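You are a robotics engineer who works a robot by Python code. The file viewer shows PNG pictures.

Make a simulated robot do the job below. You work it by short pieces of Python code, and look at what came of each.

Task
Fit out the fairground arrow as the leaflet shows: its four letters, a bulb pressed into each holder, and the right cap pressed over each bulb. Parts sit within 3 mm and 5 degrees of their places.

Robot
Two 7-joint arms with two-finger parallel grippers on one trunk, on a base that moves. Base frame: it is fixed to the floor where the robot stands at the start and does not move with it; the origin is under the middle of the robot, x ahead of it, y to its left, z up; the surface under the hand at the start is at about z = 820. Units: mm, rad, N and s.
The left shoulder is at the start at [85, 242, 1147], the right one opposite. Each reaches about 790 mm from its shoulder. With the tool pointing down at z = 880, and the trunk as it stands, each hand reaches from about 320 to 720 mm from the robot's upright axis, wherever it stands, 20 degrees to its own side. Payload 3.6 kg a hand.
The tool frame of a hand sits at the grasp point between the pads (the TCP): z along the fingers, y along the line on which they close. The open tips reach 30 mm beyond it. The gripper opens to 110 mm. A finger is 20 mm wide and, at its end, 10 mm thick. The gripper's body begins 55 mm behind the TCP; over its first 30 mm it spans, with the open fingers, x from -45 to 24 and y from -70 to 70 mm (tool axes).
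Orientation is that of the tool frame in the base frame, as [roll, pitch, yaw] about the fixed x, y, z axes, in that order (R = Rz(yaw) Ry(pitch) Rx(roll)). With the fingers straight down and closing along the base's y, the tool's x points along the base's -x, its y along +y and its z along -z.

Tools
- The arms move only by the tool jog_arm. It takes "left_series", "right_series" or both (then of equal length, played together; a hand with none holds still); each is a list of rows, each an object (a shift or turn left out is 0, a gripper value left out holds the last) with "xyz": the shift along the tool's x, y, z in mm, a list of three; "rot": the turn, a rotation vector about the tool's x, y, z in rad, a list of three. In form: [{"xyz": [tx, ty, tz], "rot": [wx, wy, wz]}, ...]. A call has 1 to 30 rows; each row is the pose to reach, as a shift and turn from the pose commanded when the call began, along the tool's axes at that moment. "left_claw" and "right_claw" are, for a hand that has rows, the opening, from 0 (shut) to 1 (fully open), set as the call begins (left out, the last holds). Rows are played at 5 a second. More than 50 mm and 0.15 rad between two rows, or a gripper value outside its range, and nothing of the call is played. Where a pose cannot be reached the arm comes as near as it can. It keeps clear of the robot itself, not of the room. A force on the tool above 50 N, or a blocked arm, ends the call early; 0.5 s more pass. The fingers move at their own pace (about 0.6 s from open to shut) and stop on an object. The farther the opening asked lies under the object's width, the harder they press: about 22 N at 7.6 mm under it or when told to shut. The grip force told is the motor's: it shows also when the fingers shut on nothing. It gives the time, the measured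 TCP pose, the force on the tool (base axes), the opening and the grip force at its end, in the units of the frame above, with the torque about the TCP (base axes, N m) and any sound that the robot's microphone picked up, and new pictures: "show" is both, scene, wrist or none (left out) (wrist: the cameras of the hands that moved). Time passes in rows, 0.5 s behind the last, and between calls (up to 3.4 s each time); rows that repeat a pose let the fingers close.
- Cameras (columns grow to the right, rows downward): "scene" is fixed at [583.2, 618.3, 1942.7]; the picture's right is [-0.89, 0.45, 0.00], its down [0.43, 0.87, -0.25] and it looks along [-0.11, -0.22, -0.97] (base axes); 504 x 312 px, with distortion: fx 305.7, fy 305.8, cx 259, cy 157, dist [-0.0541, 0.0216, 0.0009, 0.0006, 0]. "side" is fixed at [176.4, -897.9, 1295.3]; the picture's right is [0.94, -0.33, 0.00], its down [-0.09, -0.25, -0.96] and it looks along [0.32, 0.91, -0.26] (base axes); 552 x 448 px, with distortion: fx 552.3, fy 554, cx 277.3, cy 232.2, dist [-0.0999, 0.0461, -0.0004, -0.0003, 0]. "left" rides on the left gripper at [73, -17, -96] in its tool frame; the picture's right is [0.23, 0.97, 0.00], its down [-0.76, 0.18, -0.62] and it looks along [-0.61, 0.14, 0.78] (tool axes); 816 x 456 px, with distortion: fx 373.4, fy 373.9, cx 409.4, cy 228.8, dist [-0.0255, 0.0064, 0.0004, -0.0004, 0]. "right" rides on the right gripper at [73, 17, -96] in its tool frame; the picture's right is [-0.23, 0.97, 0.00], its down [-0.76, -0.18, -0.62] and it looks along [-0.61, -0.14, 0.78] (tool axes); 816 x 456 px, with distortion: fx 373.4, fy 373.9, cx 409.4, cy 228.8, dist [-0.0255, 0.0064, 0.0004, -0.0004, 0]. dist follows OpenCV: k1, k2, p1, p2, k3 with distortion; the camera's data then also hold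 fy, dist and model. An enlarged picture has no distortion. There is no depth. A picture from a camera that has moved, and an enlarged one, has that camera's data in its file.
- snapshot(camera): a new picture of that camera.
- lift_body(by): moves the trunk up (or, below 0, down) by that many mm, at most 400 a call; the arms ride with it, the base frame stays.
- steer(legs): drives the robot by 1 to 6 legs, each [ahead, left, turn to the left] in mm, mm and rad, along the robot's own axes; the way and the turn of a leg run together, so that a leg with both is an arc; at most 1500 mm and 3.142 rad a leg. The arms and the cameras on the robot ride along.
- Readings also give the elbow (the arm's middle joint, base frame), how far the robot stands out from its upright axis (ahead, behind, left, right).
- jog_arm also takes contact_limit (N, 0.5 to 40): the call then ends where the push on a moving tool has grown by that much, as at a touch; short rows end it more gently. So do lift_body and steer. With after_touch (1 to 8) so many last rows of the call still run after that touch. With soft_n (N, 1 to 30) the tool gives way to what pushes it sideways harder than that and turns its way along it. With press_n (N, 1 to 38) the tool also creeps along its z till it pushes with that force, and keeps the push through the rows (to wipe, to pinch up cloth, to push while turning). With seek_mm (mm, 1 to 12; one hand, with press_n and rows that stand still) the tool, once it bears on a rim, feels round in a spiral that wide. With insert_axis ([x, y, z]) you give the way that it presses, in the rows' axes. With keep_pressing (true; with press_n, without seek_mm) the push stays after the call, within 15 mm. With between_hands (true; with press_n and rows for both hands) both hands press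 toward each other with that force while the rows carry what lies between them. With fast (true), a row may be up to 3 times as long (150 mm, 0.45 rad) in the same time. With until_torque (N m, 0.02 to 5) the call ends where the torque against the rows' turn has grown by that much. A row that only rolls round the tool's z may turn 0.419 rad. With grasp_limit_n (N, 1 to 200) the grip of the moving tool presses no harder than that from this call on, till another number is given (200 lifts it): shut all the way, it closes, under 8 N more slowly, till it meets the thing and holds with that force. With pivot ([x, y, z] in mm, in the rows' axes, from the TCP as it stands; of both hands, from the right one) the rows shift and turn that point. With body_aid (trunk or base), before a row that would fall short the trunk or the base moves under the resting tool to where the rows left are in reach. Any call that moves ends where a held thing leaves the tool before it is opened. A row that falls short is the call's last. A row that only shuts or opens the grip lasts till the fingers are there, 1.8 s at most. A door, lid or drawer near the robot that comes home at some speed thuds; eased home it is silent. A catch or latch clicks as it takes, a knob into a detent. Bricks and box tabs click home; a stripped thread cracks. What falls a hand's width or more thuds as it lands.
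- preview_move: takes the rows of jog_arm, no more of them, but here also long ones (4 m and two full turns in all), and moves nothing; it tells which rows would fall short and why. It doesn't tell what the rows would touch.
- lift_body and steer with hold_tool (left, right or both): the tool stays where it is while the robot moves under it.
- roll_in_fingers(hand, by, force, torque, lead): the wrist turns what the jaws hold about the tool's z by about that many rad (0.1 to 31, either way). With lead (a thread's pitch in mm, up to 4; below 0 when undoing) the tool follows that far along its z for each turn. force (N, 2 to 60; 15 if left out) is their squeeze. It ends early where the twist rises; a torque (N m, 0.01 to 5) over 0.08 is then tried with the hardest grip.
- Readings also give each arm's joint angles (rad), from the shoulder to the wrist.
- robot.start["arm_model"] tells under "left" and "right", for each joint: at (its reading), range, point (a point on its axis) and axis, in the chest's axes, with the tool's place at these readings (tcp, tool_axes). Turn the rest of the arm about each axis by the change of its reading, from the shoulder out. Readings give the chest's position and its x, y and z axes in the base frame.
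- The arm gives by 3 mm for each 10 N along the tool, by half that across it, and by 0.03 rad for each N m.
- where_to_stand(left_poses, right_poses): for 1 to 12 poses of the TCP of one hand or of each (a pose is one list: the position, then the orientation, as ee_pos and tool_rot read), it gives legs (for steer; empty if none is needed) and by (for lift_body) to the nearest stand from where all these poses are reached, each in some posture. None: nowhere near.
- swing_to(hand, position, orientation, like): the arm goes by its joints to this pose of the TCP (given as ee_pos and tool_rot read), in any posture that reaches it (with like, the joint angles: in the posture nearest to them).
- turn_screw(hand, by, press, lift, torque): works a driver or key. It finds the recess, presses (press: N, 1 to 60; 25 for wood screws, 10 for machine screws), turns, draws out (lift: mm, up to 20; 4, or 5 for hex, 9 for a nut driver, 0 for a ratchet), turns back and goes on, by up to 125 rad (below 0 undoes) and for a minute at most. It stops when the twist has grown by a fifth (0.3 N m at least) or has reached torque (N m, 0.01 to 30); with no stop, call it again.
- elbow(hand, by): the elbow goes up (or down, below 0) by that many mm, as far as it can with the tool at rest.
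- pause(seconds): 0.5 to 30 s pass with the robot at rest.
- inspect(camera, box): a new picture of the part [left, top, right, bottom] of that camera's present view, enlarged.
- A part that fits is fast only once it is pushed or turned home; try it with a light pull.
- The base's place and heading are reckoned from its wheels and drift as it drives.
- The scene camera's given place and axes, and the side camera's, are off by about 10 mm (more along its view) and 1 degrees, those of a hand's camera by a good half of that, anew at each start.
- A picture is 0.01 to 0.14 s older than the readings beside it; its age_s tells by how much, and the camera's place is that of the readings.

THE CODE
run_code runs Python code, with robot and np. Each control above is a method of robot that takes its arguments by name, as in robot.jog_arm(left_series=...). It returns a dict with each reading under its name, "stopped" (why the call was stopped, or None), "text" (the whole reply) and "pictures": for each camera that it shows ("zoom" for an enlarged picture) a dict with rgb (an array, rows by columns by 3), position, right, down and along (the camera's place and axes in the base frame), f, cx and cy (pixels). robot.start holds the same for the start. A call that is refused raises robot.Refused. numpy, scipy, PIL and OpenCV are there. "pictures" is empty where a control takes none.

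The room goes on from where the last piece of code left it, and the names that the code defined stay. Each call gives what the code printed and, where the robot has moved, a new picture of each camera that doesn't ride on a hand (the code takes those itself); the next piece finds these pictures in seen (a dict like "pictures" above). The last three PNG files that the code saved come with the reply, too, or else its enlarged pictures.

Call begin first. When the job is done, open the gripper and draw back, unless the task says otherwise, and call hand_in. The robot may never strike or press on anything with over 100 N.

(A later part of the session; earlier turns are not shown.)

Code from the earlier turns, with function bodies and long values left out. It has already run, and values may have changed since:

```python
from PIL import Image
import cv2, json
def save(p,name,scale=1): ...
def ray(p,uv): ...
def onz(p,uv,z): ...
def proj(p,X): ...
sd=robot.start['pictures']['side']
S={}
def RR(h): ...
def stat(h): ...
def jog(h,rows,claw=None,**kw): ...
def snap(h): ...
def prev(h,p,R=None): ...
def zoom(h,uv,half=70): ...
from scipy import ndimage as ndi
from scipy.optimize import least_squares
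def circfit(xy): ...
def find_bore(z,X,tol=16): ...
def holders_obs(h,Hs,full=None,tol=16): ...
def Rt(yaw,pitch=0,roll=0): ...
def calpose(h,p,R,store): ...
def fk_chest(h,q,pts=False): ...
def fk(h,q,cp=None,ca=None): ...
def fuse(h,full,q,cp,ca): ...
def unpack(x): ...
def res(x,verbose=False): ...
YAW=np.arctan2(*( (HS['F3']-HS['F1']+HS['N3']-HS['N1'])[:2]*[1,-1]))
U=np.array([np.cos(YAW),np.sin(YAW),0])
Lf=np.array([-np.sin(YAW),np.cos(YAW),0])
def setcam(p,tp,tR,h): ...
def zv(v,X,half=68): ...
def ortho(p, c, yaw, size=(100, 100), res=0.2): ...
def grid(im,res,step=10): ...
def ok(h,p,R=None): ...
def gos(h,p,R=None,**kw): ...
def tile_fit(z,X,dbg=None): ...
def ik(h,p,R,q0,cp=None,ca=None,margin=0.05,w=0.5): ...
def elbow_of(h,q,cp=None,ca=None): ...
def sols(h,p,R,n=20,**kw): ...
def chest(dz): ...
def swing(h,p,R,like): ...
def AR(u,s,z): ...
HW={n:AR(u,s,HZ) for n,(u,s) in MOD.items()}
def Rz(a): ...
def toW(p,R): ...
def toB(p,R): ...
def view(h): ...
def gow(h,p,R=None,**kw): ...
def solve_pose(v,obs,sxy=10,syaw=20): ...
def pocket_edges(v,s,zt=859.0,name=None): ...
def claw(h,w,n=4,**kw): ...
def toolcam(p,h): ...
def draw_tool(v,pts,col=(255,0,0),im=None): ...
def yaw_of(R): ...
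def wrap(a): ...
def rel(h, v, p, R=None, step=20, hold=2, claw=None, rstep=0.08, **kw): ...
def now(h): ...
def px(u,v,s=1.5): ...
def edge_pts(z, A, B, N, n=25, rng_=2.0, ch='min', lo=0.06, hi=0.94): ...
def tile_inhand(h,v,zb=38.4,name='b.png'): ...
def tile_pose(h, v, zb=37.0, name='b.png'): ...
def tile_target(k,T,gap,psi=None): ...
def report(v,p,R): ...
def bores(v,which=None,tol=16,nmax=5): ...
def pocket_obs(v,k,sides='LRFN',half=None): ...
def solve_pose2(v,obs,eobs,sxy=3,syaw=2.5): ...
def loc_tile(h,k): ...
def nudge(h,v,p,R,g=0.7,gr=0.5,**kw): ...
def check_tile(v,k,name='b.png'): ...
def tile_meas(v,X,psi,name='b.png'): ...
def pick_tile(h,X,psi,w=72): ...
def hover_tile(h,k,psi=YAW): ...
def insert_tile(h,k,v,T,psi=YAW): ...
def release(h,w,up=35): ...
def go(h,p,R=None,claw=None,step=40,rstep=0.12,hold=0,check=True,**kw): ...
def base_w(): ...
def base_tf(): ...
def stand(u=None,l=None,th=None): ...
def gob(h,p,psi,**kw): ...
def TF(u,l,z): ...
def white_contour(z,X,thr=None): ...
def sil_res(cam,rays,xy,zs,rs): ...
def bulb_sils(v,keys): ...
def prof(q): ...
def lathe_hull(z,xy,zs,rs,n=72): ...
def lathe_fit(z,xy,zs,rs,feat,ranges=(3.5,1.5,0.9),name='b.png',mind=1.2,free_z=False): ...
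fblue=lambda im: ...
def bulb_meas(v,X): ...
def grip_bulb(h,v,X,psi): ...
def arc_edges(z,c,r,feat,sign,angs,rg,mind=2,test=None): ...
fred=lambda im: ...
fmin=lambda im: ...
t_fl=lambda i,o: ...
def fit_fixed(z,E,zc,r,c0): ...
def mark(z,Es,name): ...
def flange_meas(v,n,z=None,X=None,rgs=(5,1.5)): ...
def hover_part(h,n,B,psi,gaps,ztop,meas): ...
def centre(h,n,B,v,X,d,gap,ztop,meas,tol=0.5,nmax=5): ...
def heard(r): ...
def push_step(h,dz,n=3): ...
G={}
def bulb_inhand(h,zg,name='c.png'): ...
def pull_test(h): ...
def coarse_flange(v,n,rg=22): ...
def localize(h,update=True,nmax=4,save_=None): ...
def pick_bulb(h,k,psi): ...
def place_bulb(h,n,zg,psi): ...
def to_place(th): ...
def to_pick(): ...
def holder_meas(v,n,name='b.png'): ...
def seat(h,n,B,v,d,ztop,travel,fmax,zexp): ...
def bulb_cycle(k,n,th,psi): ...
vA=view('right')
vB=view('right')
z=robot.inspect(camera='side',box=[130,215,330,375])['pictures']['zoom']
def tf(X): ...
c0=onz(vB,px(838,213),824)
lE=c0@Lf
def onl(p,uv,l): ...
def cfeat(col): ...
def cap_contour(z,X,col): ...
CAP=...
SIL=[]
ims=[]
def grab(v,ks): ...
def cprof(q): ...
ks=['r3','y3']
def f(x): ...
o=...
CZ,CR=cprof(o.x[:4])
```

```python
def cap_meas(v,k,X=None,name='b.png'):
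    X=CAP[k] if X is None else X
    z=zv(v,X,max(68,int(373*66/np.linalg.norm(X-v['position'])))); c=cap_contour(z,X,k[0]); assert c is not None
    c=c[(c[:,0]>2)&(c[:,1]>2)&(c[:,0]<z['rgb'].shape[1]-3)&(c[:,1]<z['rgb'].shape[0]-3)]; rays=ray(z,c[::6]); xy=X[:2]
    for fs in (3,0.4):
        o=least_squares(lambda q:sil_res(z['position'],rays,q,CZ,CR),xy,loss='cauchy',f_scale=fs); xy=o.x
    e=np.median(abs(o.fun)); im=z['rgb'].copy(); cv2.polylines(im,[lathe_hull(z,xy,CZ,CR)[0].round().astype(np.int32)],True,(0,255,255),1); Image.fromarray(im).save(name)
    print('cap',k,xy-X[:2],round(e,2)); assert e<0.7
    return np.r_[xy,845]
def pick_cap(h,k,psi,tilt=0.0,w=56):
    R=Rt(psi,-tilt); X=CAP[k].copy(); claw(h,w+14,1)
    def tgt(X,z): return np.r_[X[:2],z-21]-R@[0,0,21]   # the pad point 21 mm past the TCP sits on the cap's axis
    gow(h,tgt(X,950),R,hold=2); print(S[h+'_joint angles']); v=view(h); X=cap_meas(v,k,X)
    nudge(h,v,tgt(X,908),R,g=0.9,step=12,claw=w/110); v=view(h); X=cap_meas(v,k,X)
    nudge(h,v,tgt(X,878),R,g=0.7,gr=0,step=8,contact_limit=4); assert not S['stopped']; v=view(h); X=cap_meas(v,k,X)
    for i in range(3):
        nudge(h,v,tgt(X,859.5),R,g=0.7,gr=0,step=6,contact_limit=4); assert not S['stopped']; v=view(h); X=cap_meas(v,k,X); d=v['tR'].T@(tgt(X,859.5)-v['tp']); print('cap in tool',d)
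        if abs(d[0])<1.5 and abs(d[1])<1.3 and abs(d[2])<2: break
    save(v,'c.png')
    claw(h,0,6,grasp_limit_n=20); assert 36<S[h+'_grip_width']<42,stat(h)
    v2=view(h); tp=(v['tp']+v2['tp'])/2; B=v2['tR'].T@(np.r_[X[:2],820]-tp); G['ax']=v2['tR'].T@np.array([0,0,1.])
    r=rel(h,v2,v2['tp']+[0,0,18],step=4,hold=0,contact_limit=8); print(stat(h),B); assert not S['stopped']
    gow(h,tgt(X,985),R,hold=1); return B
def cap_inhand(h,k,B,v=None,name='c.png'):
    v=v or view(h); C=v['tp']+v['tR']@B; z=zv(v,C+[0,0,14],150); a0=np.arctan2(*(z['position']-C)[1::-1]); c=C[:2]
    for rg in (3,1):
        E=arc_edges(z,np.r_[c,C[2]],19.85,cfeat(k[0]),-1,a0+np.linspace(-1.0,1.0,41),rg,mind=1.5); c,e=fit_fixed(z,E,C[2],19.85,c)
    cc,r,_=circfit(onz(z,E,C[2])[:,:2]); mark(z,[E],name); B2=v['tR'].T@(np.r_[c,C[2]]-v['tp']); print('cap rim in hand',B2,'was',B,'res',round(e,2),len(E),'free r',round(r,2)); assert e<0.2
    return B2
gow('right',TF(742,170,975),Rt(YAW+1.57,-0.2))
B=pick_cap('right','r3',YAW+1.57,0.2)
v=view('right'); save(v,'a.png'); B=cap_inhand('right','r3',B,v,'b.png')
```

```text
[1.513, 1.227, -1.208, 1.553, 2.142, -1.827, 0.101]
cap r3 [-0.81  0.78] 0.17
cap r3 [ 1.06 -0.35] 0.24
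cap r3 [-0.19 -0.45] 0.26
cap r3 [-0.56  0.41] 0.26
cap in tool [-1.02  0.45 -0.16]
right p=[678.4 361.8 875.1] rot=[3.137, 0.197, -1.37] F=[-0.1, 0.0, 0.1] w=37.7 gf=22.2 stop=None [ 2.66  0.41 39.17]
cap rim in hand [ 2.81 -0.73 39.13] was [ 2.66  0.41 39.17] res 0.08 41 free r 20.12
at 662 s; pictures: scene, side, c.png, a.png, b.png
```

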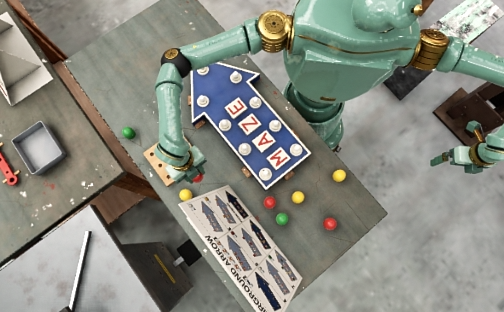

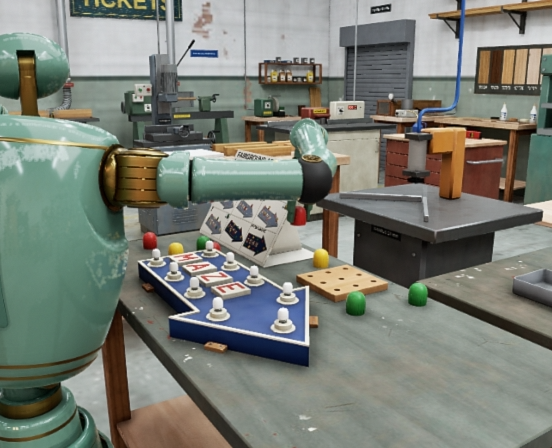

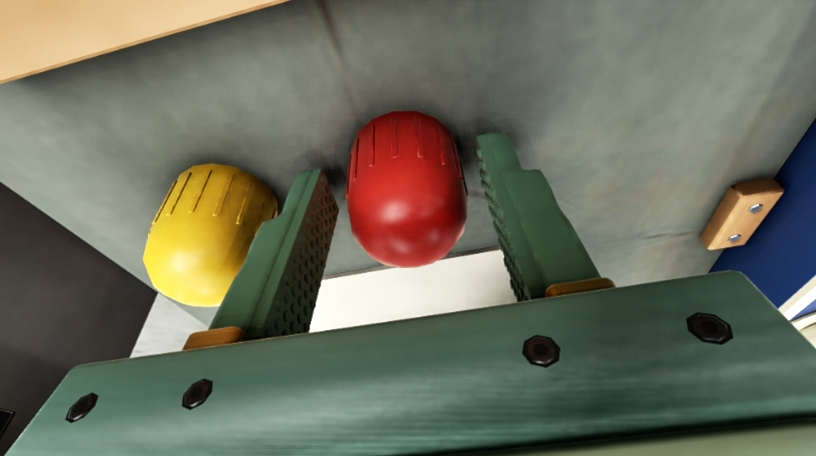

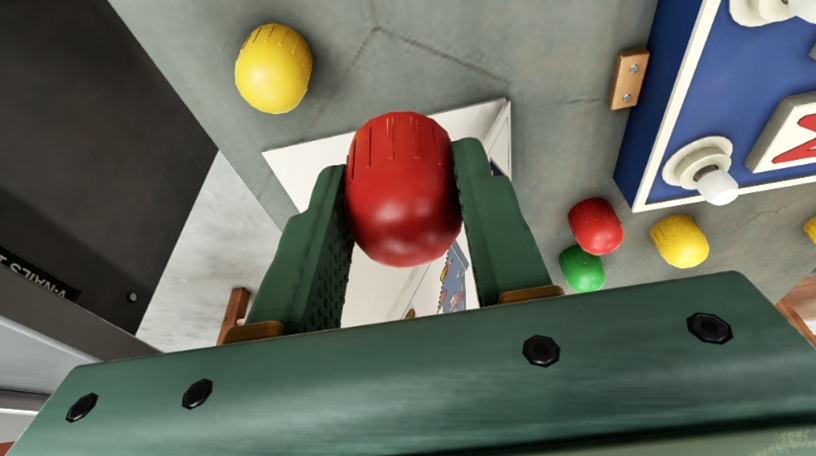

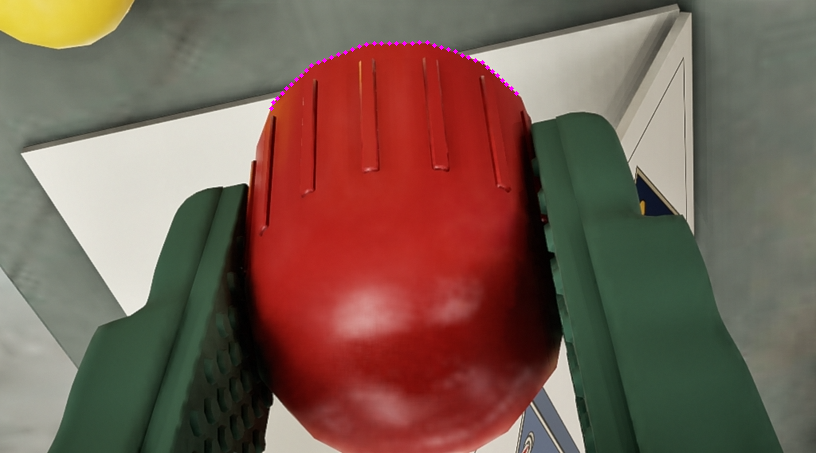

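```python
def hover_cap(h,k,n,B,psi,tilt=0.0):
    R=Rt(psi,-tilt)
    gow(h,np.r_[HW[n][:2],940]-R@B,R,hold=2); print(S[h+'_joint angles'])
    v=localize(h); X=holder_meas(v,n)
    for gap,g,gr in ((34,0.9,0.6),(14,0.7,0),(4,0.7,0)):
        p=np.r_[X[:2],874+gap]-R@B; nudge(h,v,p,R,g=g,gr=gr,step=7,contact_limit=4); assert not S['stopped'],S['stopped']
        v=view(h)
        if gap==14: B=cap_inhand(h,k,B,v)
        X=holder_meas(v,n); d=v['tp']+v['tR']@B-np.r_[X[:2],874]; print('gap',gap,'off',d,'tilt mrad',1000*(v['tR']@G['ax'])[:2])
    v,X,d=centre(h,n,B,v,X,d,3.5,874,holder_meas); save(v,'a.png')
    return v,B,d
def to_place(th,tilt=0.0):
    b,a=base_w(); gow('right',b+Rz(a)@np.array([470,-330,990.]),Rt(a-0.1,-tilt)); stand(None,None,th)
gow('right',TF(700,130,985),Rt(YAW+1.3,-0.2))
to_place(0.25,0.2)
v,B,d=hover_cap('right','r3','F4',B,YAW+0.5,0.2)
```

```text
base (u,l,th) [ 52.55 157.     0.25] [502.0, 317.0, 605.0, 592.0]
[1.581, 1.229, -1.236, 2.211, 2.105, -1.93, 1.344]
loc [('F4', 69), ('F3', 69)] corr [-1.89 -2.58  0.07  0.05  0.02 -7.3 ] res 0.001
gap 34 off [-2.24 -0.22 32.11] tilt mrad [-3.7   4.71]
cap rim in hand [ 2.7  -0.65 39.16] was [ 2.81 -0.73 39.13] res 0.08 41 free r 20.13
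gap 14 off [ 0.24 -0.41 13.6 ] tilt mrad [-3.56  4.25]
gap 4 off [ 0.03 -0.14  4.75] tilt mrad [-3.59  5.37]
at 673 s; pictures: scene, side, c.png, b.png, a.png
```

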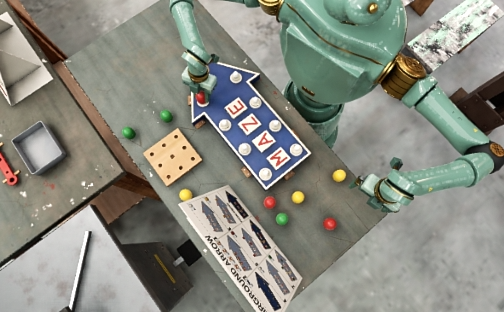

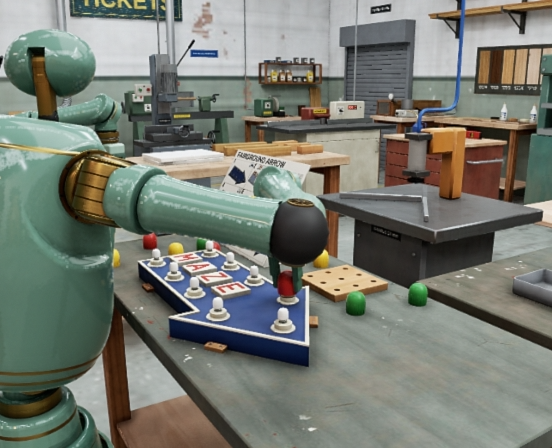

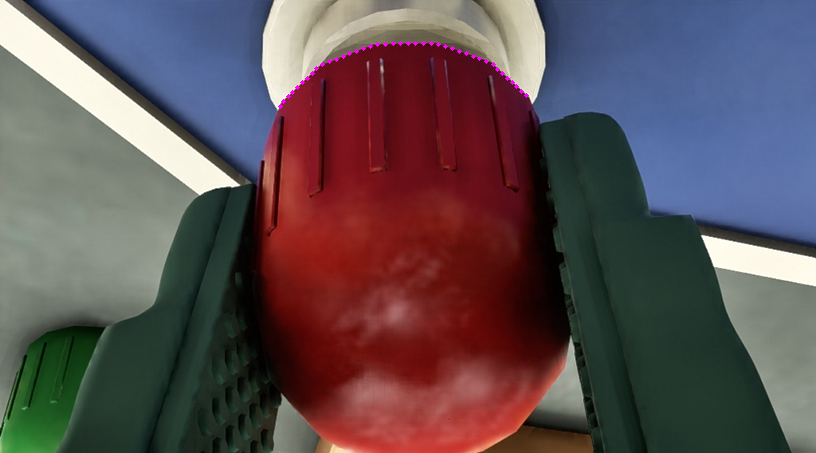

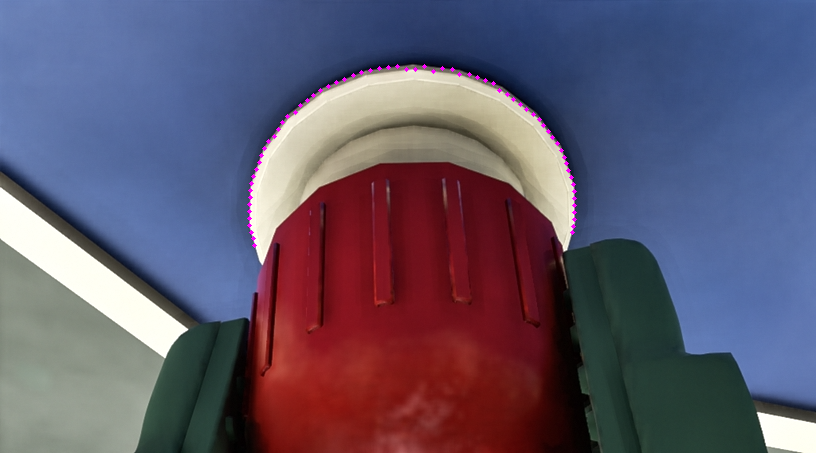

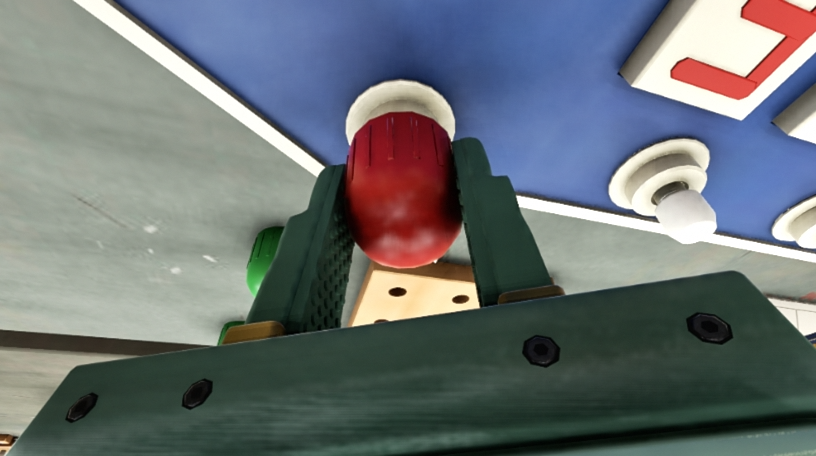

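```python
def vrows(h,dz,n): return [dict(xyz=[float(x) for x in RR(h).T@[0,0,-dz]])]*n
def push_step(h,dz,n=3):
    r=jog(h,vrows(h,dz,n)); v=view(h)
    print('push',dz,'z',round(v['tp'][2],2),'F',S.get(h+'_mean force'),'w',S[h+'_grip_width'],heard(r)); return v
def pull_test(h):
    v=view(h); z0=v['tp'][2]; log=[]
    def st(dz):
        jog(h,vrows(h,dz,4)); log.append((round(S[h+'_ee_pos'][2],1),round(S[h+'_mean force'][2],1)))
    st(-max(0.5,0.3*S[h+'_mean force'][2]))
    for i in range(9):
        st(-0.8)
        if S[h+'_mean force'][2]<-2.0 or S[h+'_ee_pos'][2]>z0+2.5: break
    good=S[h+'_mean force'][2]<-2.0 and S[h+'_ee_pos'][2]<z0+2.5
    st(2.0); print('pull',good,log)
    return good
r=rel('right',v,v['tp']+np.r_[-0.5*d[:2],-d[2]-16],step=1.2,hold=0,contact_limit=6); print(stat('right'),heard(r))
v=view('right'); print('depth',874-(v['tp']+v['tR']@B)[2]); save(v,'a.png')
save(zv(v,HW['F4']-[0,0,5],130),'b.png')
save(zoom('side',proj(sd,[*HW['F4'][:2],885]),46),'c.png',1.6)
```

```text
right p=[542.2  91.3 900.9] rot=[3.139, 0.2, -2.437] F=[-1.0, -1.2, 1.8] w=37.5 gf=21.4 stop=stopped in row 17 (right hand): the force on the tool changed by as much as was asked; the commanded pose now lies on the row's line, as far along as the tool got ['heard: snap']
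depth 11.33864433214353
at 676 s; pictures: scene, side, a.png, b.png, c.png
```

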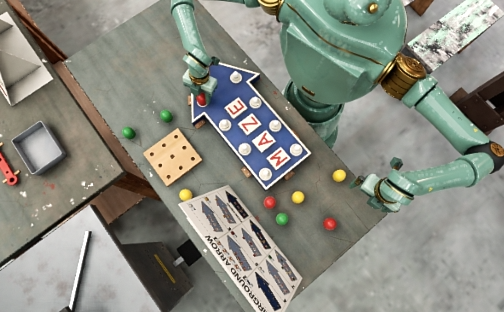

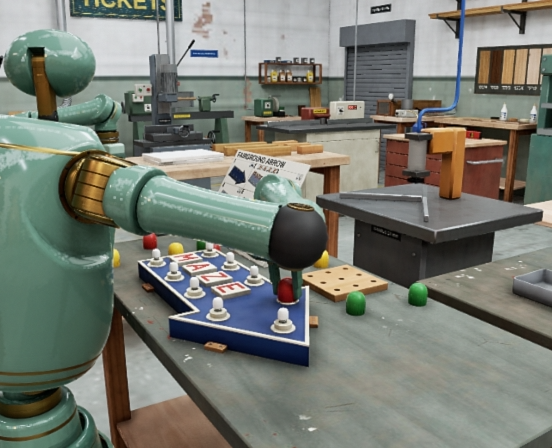

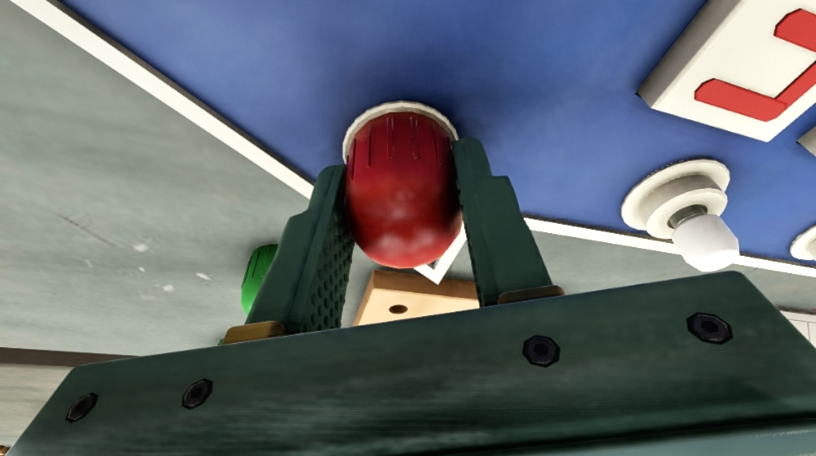

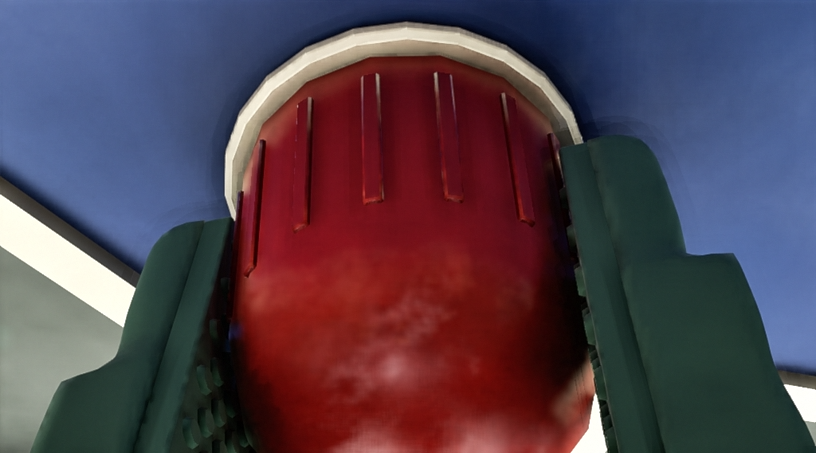

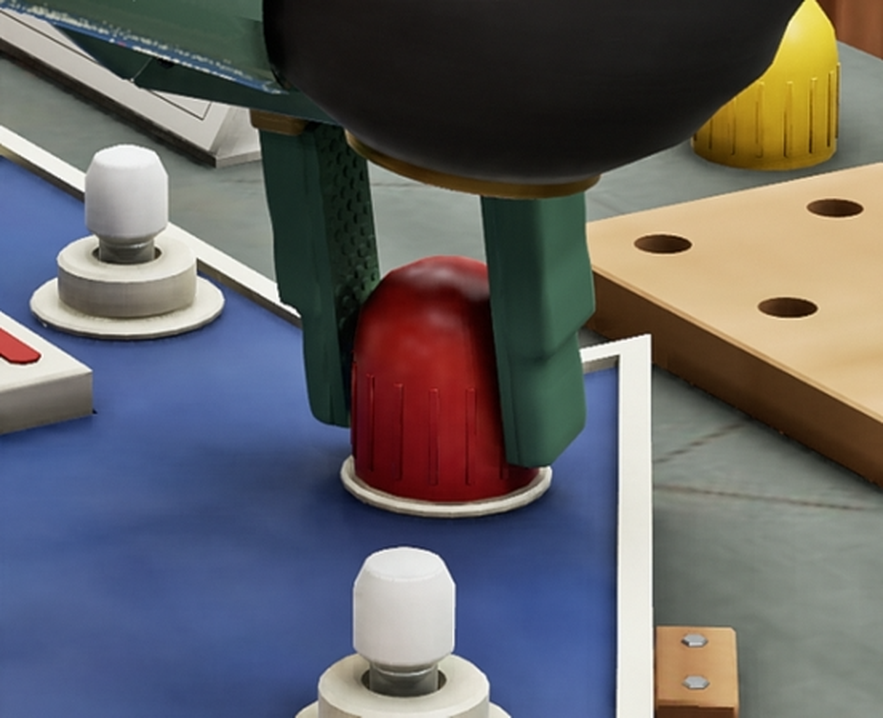

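```python
for i in range(4):
    v=push_step('right',2.0,4)
    if S['right_mean force'][2]>10: break
assert pull_test('right')
release('right',58,70)
v=view('right'); save(v,'a.png')
gob('right',[470,-330,1020],-0.2)
stand(-30,200,0.0)
gow('left',AR(-20,0,1000),Rt(YAW-0.9),claw=1,hold=2); v=localize('left'); save(v,'b.png')
```

```text
push 2.0 z 901.51 F [-0.77, -1.13, 6.09] w 37.5 []
push 2.0 z 901.45 F [-0.46, -1.9, 10.52] w 37.5 []
pull True [(900.8, 3.8), (900.8, 1.2), (900.9, -1.4), (900.9, -2.4), (900.9, 0.1)]
right p=[542.6  91.5 900.4] rot=[3.14, 0.2, -2.437] F=[0.2, 0.3, 0.1] w=58.5 gf=0.1 stop=None
base (u,l,th) [-30.33 194.33  -0.  ] [521.0, 303.0, 604.0, 581.0]
loc [('F1', 69), ('N2', 31), ('F2', 69)] corr [ 2.34 -0.67 -0.43 -0.17 -0.07 -3.94] res 0.032
at 693 s; pictures: scene, side, a.png, b.png
```

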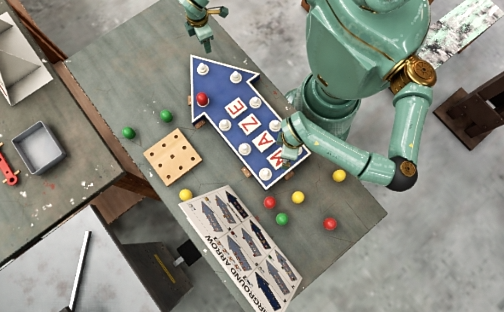

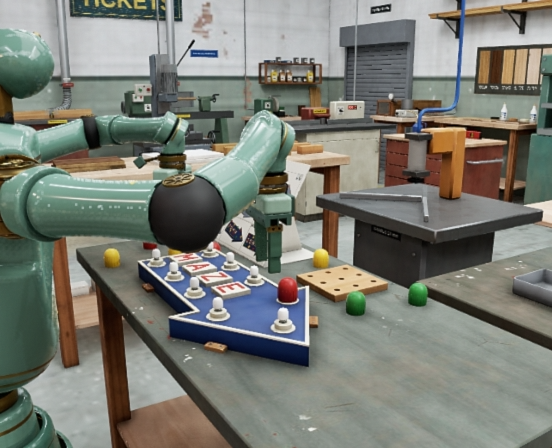

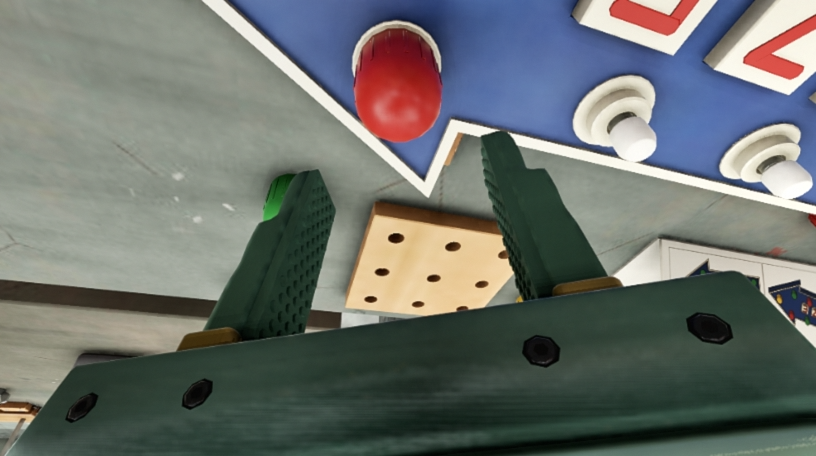

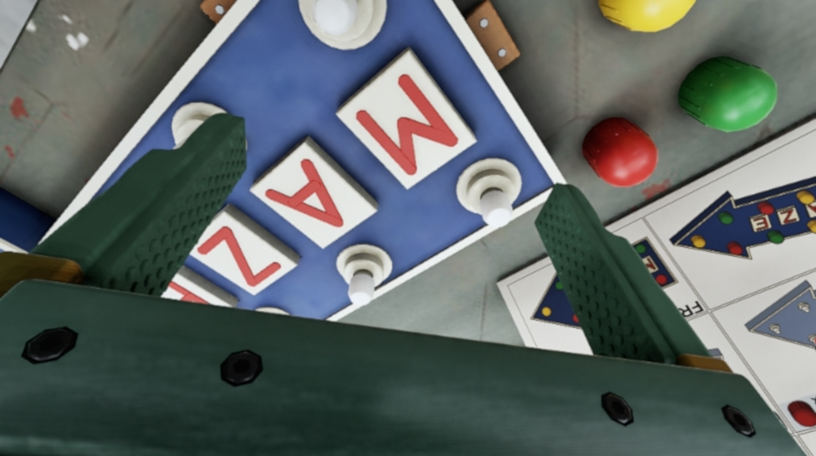

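```python
for k in ('r1','g1'): CAP[k]=cap_meas(v,k); print(tf(CAP[k]))
DONE={'F4':'r3'}
def place_cap(h,k,n,B,psi,tilt=0.0):
    v,B,d=hover_cap(h,k,n,B,psi,tilt); G.update(B=B,v=v,d=d)
    v,dep,good=seat(h,n,B,v,d,874,16,10,11.7)
    assert good and pull_test(h)
    release(h,58,75); DONE[n]=k; v=view(h); save(v,'a.png')
B=pick_cap('left','r1',YAW-1.57)
place_cap('left','r1','F1',B,YAW-0.8)
```

```text
cap r1 [10.42  5.1 ] 0.18
[599.26 437.78 845.  ]
cap g1 [ 9.11 11.69] 0.21
[602.38 510.5  845.  ]
[1.672, 0.531, -1.356, 1.133, 2.129, -2.077, -0.276]
cap r1 [-0.09 -0.26] 0.17
cap r1 [-0.31 -0.12] 0.14
cap r1 [ 0.31 -1.19] 0.17
cap r1 [-0.06  1.39] 0.17
cap in tool [ 0.59  0.19 -0.07]
left p=[492.2 551.  877.2] rot=[-3.138, 0.0, 1.776] F=[-0.4, -0.6, -0.6] w=39.0 gf=22.0 stop=None [ 0.69  0.32 39.54]
[1.833, 0.49, -1.56, 1.395, 2.279, -1.979, 0.761]
loc [('F1', 69), ('F2', 47)] corr [ 0.42  0.03 -0.65  0.44  0.09  1.21] res 0.009
gap 34 off [ 0.24  1.15 34.57] tilt mrad [-3.72 -2.14]
cap rim in hand [ 0.35 -0.23 39.54] was [ 0.69  0.32 39.54] res 0.08 41 free r 19.93
gap 14 off [-0.24 -0.05 13.22] tilt mrad [-4.4  -1.44]
gap 4 off [ 0.06 -0.82  5.77] tilt mrad [-3.06 -0.56]
centre: off [ 0.5  -0.25  2.94]
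centre: off [ 0.38 -0.22  2.84]
in: off [ -0.33   0.01 -10.29] [-2.1, 0.2, 0.1] ['heard: snap']
push 2.0 z 903.38 F [1.6, 0.91, 3.4] w 39.0 []
push 2.0 z 902.82 F [1.71, 1.41, 7.7] w 39.0 []
push 2.0 z 902.91 F [1.05, 1.57, 11.33] w 38.9 []
seated depth 10.63
pull True [(903.3, 4.7), (903.3, 3.2), (903.3, 3.5), (903.3, 1.7), (903.3, -0.5), (903.3, -2.7), (903.3, -0.7)]
left p=[461.4 456.6 903.2] rot=[3.14, 0.001, 2.551] F=[0.3, 0.1, -0.2] w=57.8 gf=0.1 stop=None
at 728 s; pictures: scene, side, c.png, b.png, a.png
```

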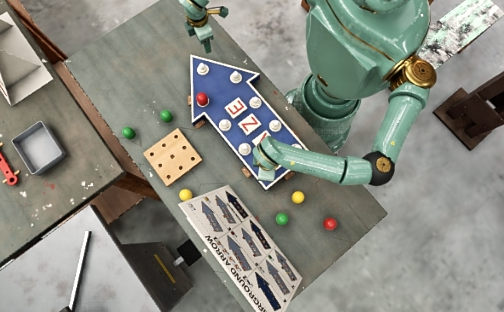

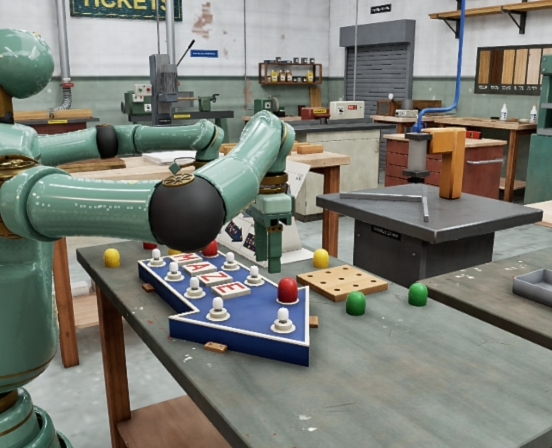

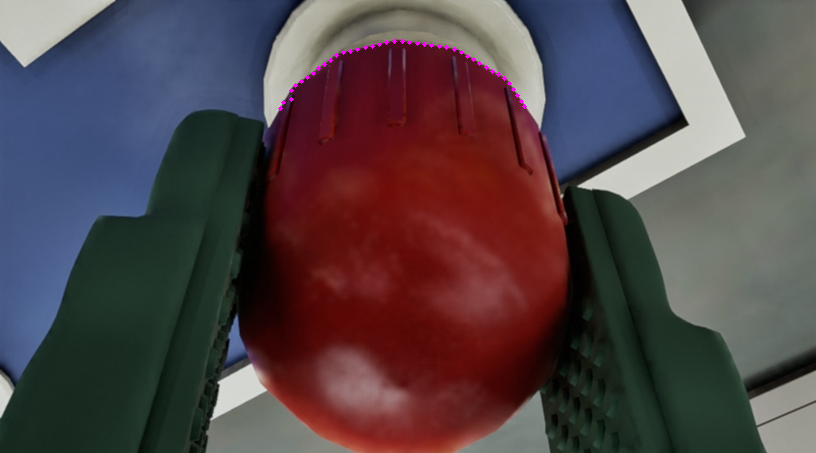

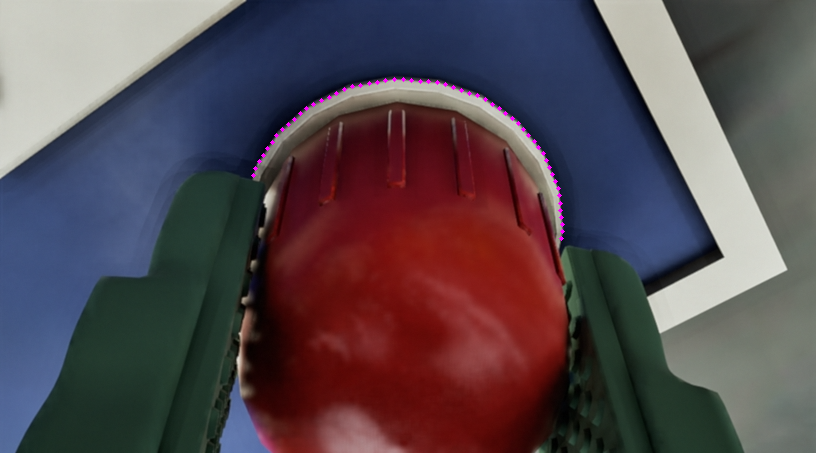

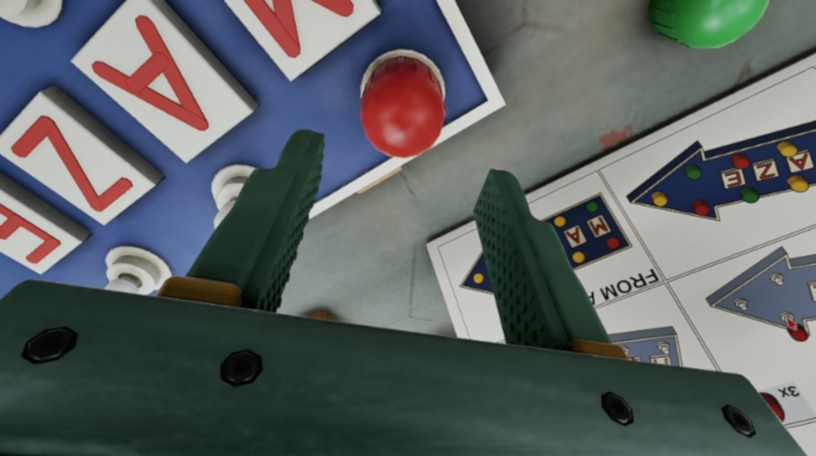

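```python
def fetch(h,k,psi,tilt=0.0):
    gow(h,np.r_[CAP[k][:2],990],Rt(psi,-tilt),claw=0.7); return pick_cap(h,k,psi,tilt)
B=fetch('left','r2',YAW-0.3)
place_cap('left','r2','N3',B,YAW-0.6)
```

```text
[1.796, 1.192, -1.592, 1.646, 2.199, -1.925, 0.77]
cap r2 [ 2.4 14.7] 0.22
cap r2 [ 0.16 -0.46] 0.18
cap r2 [-1.02  0.1 ] 0.18
cap r2 [-0.01  0.21] 0.23
cap in tool [-0.37  0.32  0.87]
left p=[335.4 716.6 876.1] rot=[3.138, 0.001, 3.05] F=[0.4, 0.3, 0.0] w=37.6 gf=21.8 stop=None [-0.05  0.33 40.75]
[1.955, -0.044, -1.641, 1.525, 2.325, -1.812, 1.525]
loc [('N3', 69), ('N4', 69), ('F2', 62)] corr [ 0.65 -0.63 -0.26 -0.25  1.05  1.22] res 0.093
gap 34 off [ 0.2   1.11 33.2 ] tilt mrad [-0.72  3.48]
cap rim in hand [-0.34 -0.33 40.75] was [-0.05  0.33 40.75] res 0.09 41 free r 20.09
gap 14 off [ 1.43 -1.02 11.02] tilt mrad [-1.25  3.61]
gap 4 off [-1.06  0.96  4.76] tilt mrad [-1.61  4.01]
centre: off [-1.6   0.34  4.41]
centre: off [-0.28 -0.34  2.44]
in: off [ -0.04  -0.08 -11.14] [-1.4, 0.5, 2.1] ['heard: snap']
push 2.0 z 903.63 F [-1.55, 2.22, 3.89] w 37.6 []
push 2.0 z 903.74 F [-1.99, 1.13, 8.62] w 37.6 []
push 2.0 z 903.77 F [-1.85, 1.68, 13.33] w 37.6 []
seated depth 10.98
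pull True [(903.9, 3.8), (903.9, 3.8), (903.9, -1.9), (903.9, -2.0), (903.9, 2.5)]
left p=[367.4 192.4 903.9] rot=[3.141, 0.0, 2.751] F=[-0.5, -0.5, 0.7] w=57.5 gf=0.0 stop=None
at 765 s; pictures: scene, side, c.png, b.png, a.png
```

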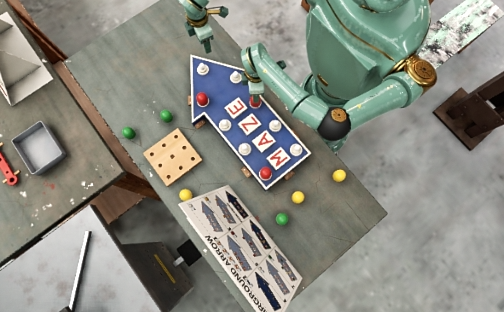

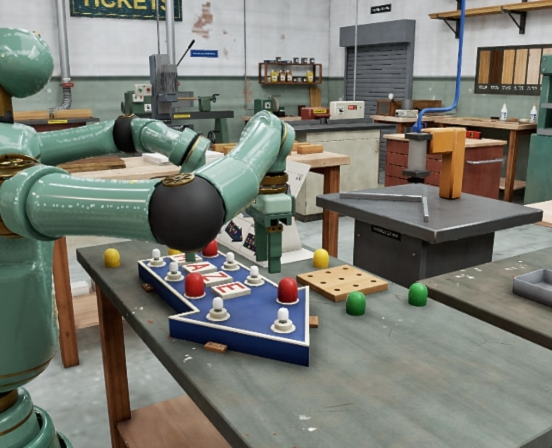

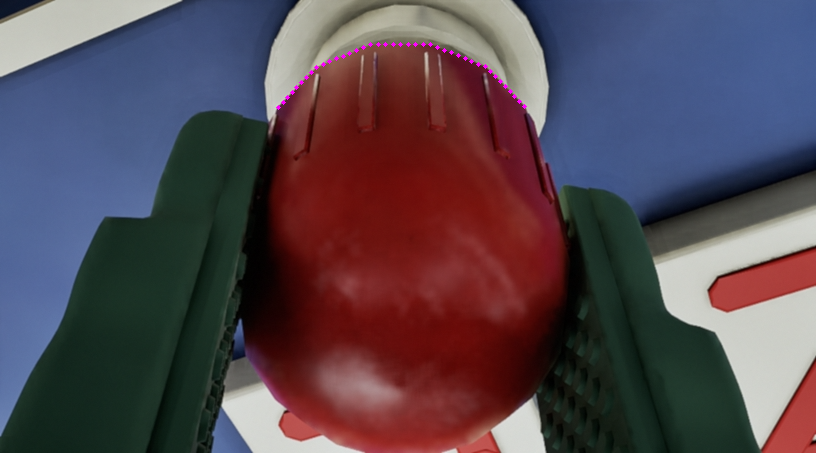

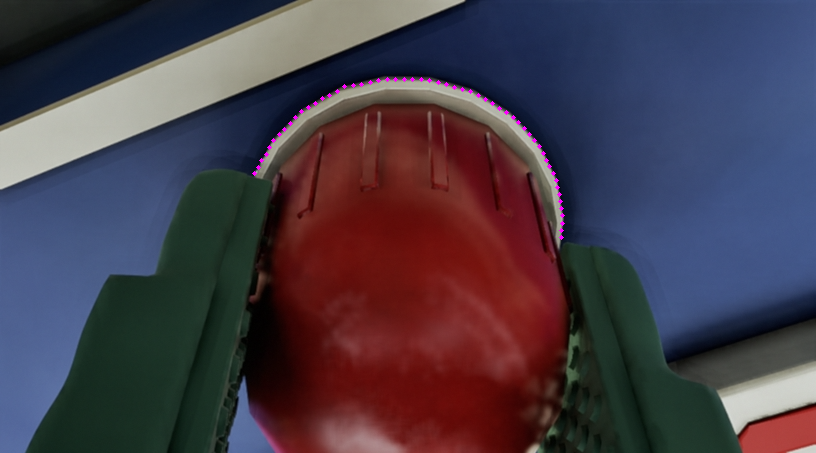

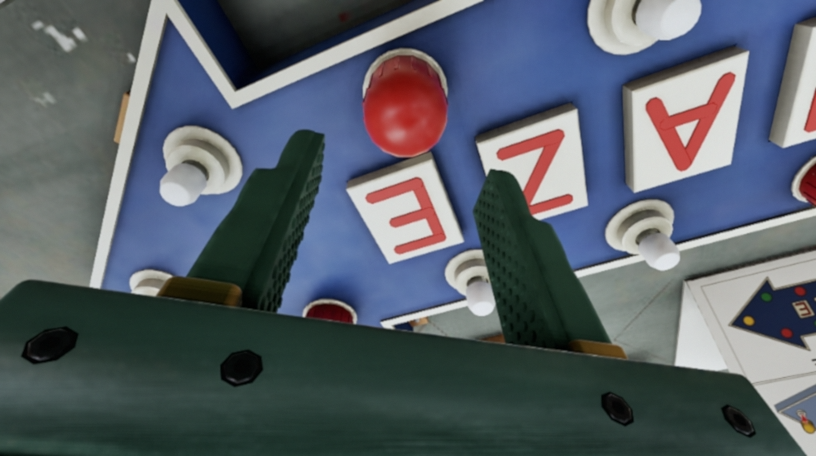

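```python
B=fetch('left','y2',YAW-0.3)
place_cap('left','y2','F2',B,YAW-0.3)
```

```text
[1.843, 0.925, -1.639, 1.707, 2.215, -1.89, 1.082]
cap y2 [7.2  1.09] 0.19
cap y2 [-0.25 -0.06] 0.13
cap y2 [0.12 0.43] 0.14
cap y2 [ 0.67 -0.08] 0.14
cap in tool [ 0.7  -0.64 -0.01]
left p=[391.5 581.7 875. ] rot=[3.139, 0.001, 3.055] F=[0.1, -0.3, 0.0] w=38.9 gf=21.3 stop=None [ 0.59 -0.7  39.87]
[1.901, 0.166, -1.653, 1.199, 2.321, -1.897, 1.335]
loc [('F2', 69), ('F3', 69)] corr [-0.21  0.28 -0.2   0.11  0.03 -2.84] res 0.003
gap 34 off [ 0.68  1.26 35.49] tilt mrad [-0.06  3.39]
cap rim in hand [ 1.48 -0.32 39.87] was [ 0.59 -0.7  39.87] res 0.11 41 free r 20.02
gap 14 off [-1.08  1.56 14.21] tilt mrad [0.13 3.17]
gap 4 off [-0.36  0.14  3.95] tilt mrad [0.14 2.74]
in: off [ -0.06  -0.05 -11.22] [-1.8, 0.2, 1.1] ['heard: snap']
push 2.0 z 902.63 F [-0.8, 2.02, 3.49] w 38.9 []
push 2.0 z 902.53 F [-1.07, 2.75, 10.35] w 38.9 []
seated depth 11.34
pull True [(902.9, 2.4), (902.9, 1.9), (902.9, -0.9), (902.9, -3.0), (902.9, 0.9)]
left p=[487.3 339.7 902.8] rot=[3.14, 0.0, 3.05] F=[-0.3, 0.1, -0.3] w=58.4 gf=0.0 stop=None
at 799 s; pictures: scene, side, c.png, b.png, a.png
```

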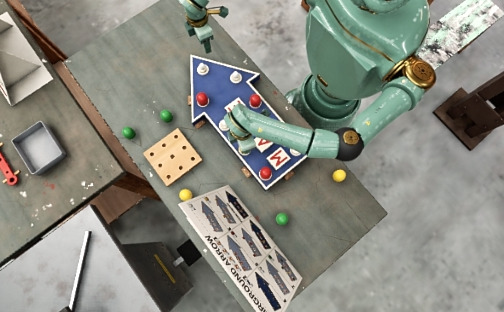

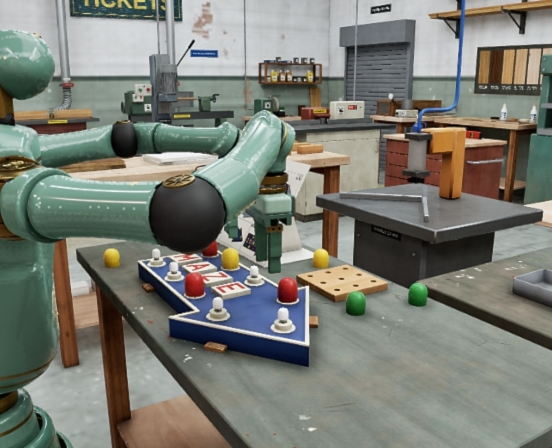

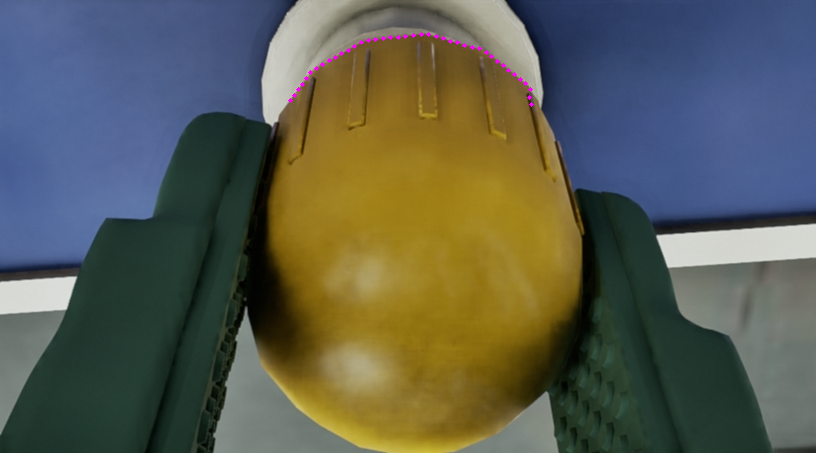

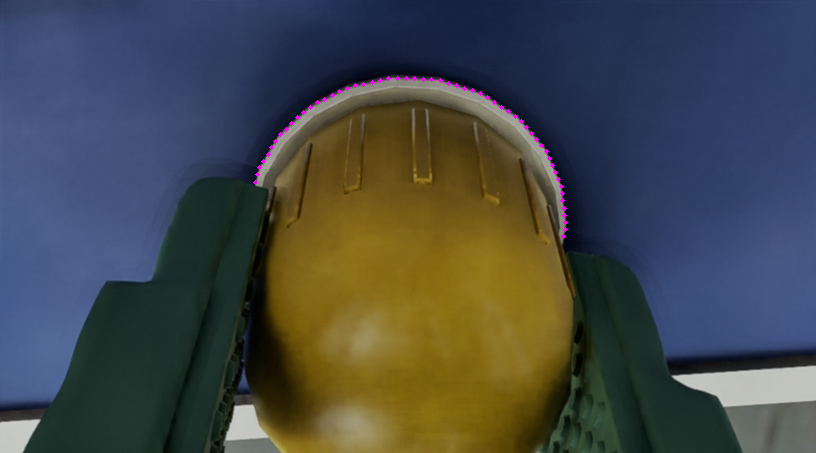

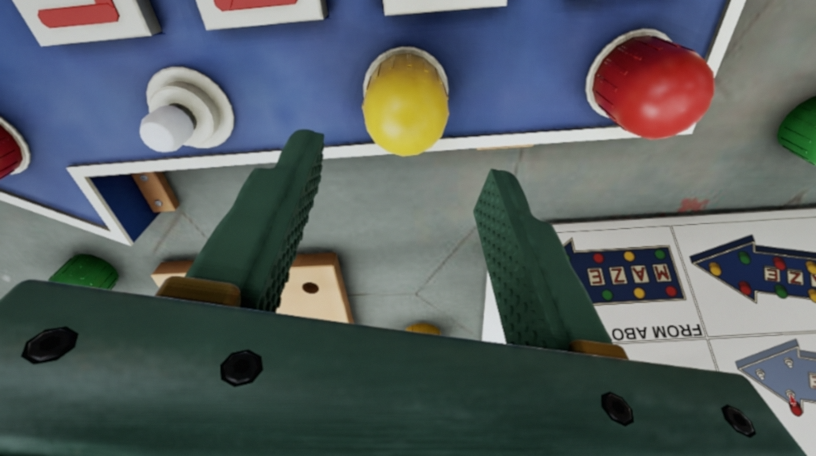

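```python
B=fetch('left','y1',YAW-0.3)
place_cap('left','y1','N2',B,YAW-0.4)
```

```text
[1.948, 1.408, -1.728, 2.349, 2.213, -1.906, 1.258]
cap y1 [ 0.15 -2.48] 0.17
cap y1 [-0.14 -0.33] 0.16
cap y1 [-0.38  0.71] 0.14
cap y1 [ 0.1  -0.59] 0.19
cap in tool [-0.1   0.43  0.29]
left p=[215.7 581.1 877.7] rot=[3.139, -0.004, 3.054] F=[0.0, 0.7, 0.1] w=37.3 gf=22.0 stop=None [ 0.06  0.   39.92]
[1.957, 0.347, -1.669, 1.892, 2.286, -1.787, 1.688]
loc [('N2', 69), ('N1', 63), ('N3', 69)] corr [ 0.31  0.02 -0.25 -0.25 -0.05  1.89] res 0.114
gap 34 off [-0.89 -2.2  35.09] tilt mrad [-5.15  6.01]
cap rim in hand [ 0.15 -0.27 39.92] was [ 0.06  0.   39.92] res 0.08 41 free r 20.14
gap 14 off [ 0.34 -0.27 13.63] tilt mrad [-4.83  6.49]
gap 4 off [0.58 0.11 5.02] tilt mrad [-4.59  6.81]
centre: off [-0.02  0.44  2.21]
in: off [  0.12   0.   -11.83] [-0.4, 3.1, 2.1] ['heard: snap']
push 2.0 z 902.14 F [-0.39, 3.09, 6.37] w 37.3 []
push 2.0 z 902.15 F [0.22, 5.46, 9.79] w 37.3 []
push 2.0 z 902.06 F [-0.76, 4.39, 14.25] w 37.3 []
seated depth 11.85
pull True [(902.1, 4.2), (902.1, 4.0), (902.1, 1.7), (902.1, -1.4), (902.1, -4.5), (902.1, 0.2)]
left p=[344.9 310.1 901.6] rot=[-3.141, -0.001, 2.951] F=[0.0, 0.4, 0.0] w=58.4 gf=0.0 stop=None
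at 834 s; pictures: scene, side, c.png, b.png, a.png
```

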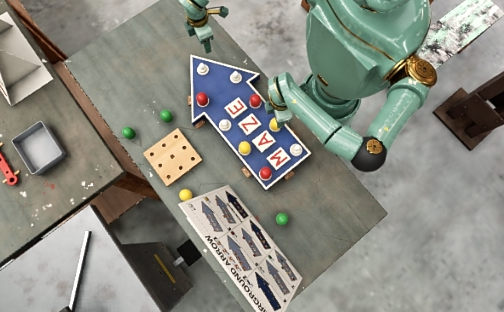

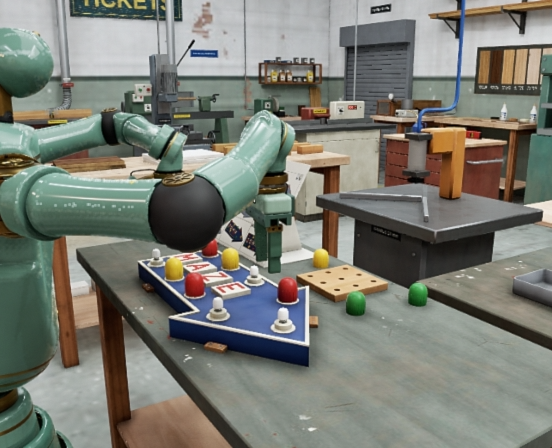

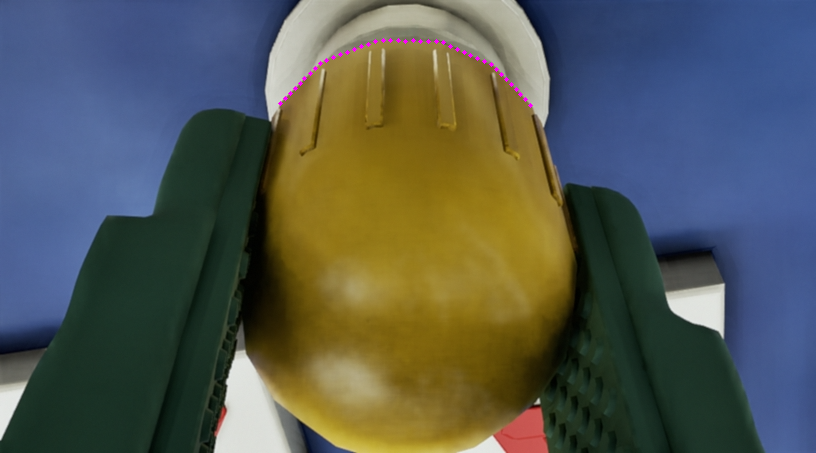

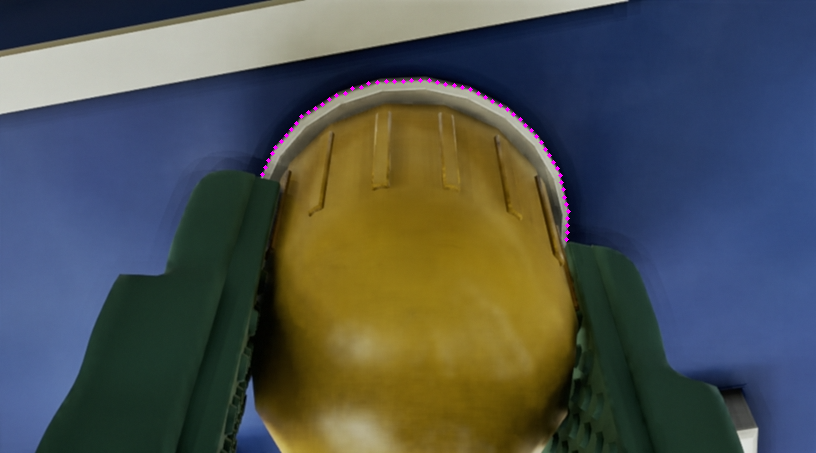

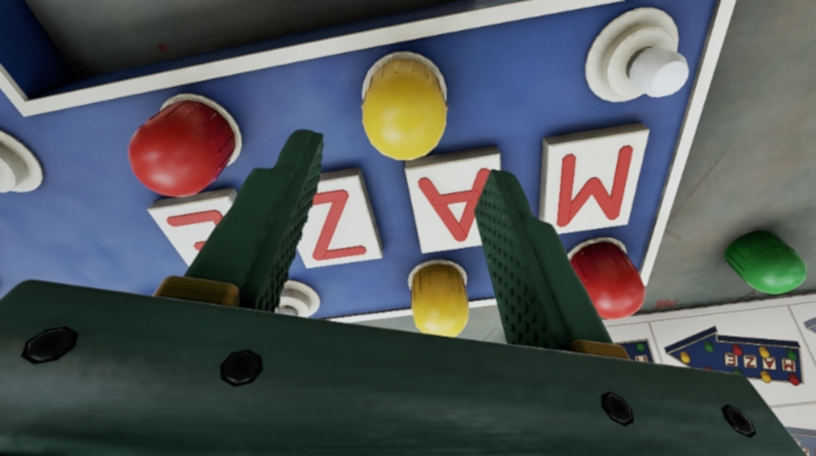

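```python
gob('left',[420,380,1040],0.0)
gob('right',[470,-330,1000],-0.3)
stand(50,158,0.785)
gow('right',TF(600,90,995),Rt(YAW+1.6),hold=2); localize('right')
gow('right',TF(800,160,985),Rt(YAW+1.57,-0.22)); print(S['right_joint angles'],[tf(toW(p,np.eye(3))[0]) for p in elbow_of('right',S['right_joint angles'])[3:]])
B=pick_cap('right','y3',YAW+1.57,0.22)
gow('right',TF(740,120,990),Rt(YAW+1.3,-0.22))
to_place(0.15,0.22)
```

```text
base (u,l,th) [ 54.24 159.05   0.78] [520.0, 325.0, 604.0, 583.0]
loc [('F3', 69), ('N3', 42)] corr [-1.59  3.96  0.32 -0.04  0.33  8.1 ] res 0.005
[1.604, 1.234, -1.237, 1.229, 2.236, -1.918, -0.173] [array([ 576.14,  -56.21, 1127.95]), array([ 662.14,  -13.5 , 1139.  ]), array([ 801.44,  120.81, 1169.39]), array([ 801.29,  132.71, 1115.77])]
[1.569, 1.028, -1.232, 1.021, 2.131, -1.831, -0.236]
cap y3 [-0.14  1.56] 0.17
cap y3 [ 0.36 -0.26] 0.21
cap y3 [ 0.36 -0.06] 0.25
cap y3 [-1.04 -0.27] 0.27
cap in tool [ 0.47  0.43 -2.84]
cap y3 [ 0.72 -0.13] 0.22
cap in tool [-0.07  0.01  0.71]
right p=[755.6 380.8 878.9] rot=[3.14, 0.219, -1.379] F=[0.6, 0.4, -0.6] w=38.4 gf=21.6 stop=None [ 3.67 -0.34 39.8 ]
base (u,l,th) [ 49.75 161.94   0.17] [502.0, 314.0, 603.0, 596.0]
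at 861 s; pictures: scene, side, b.png, c.png
```

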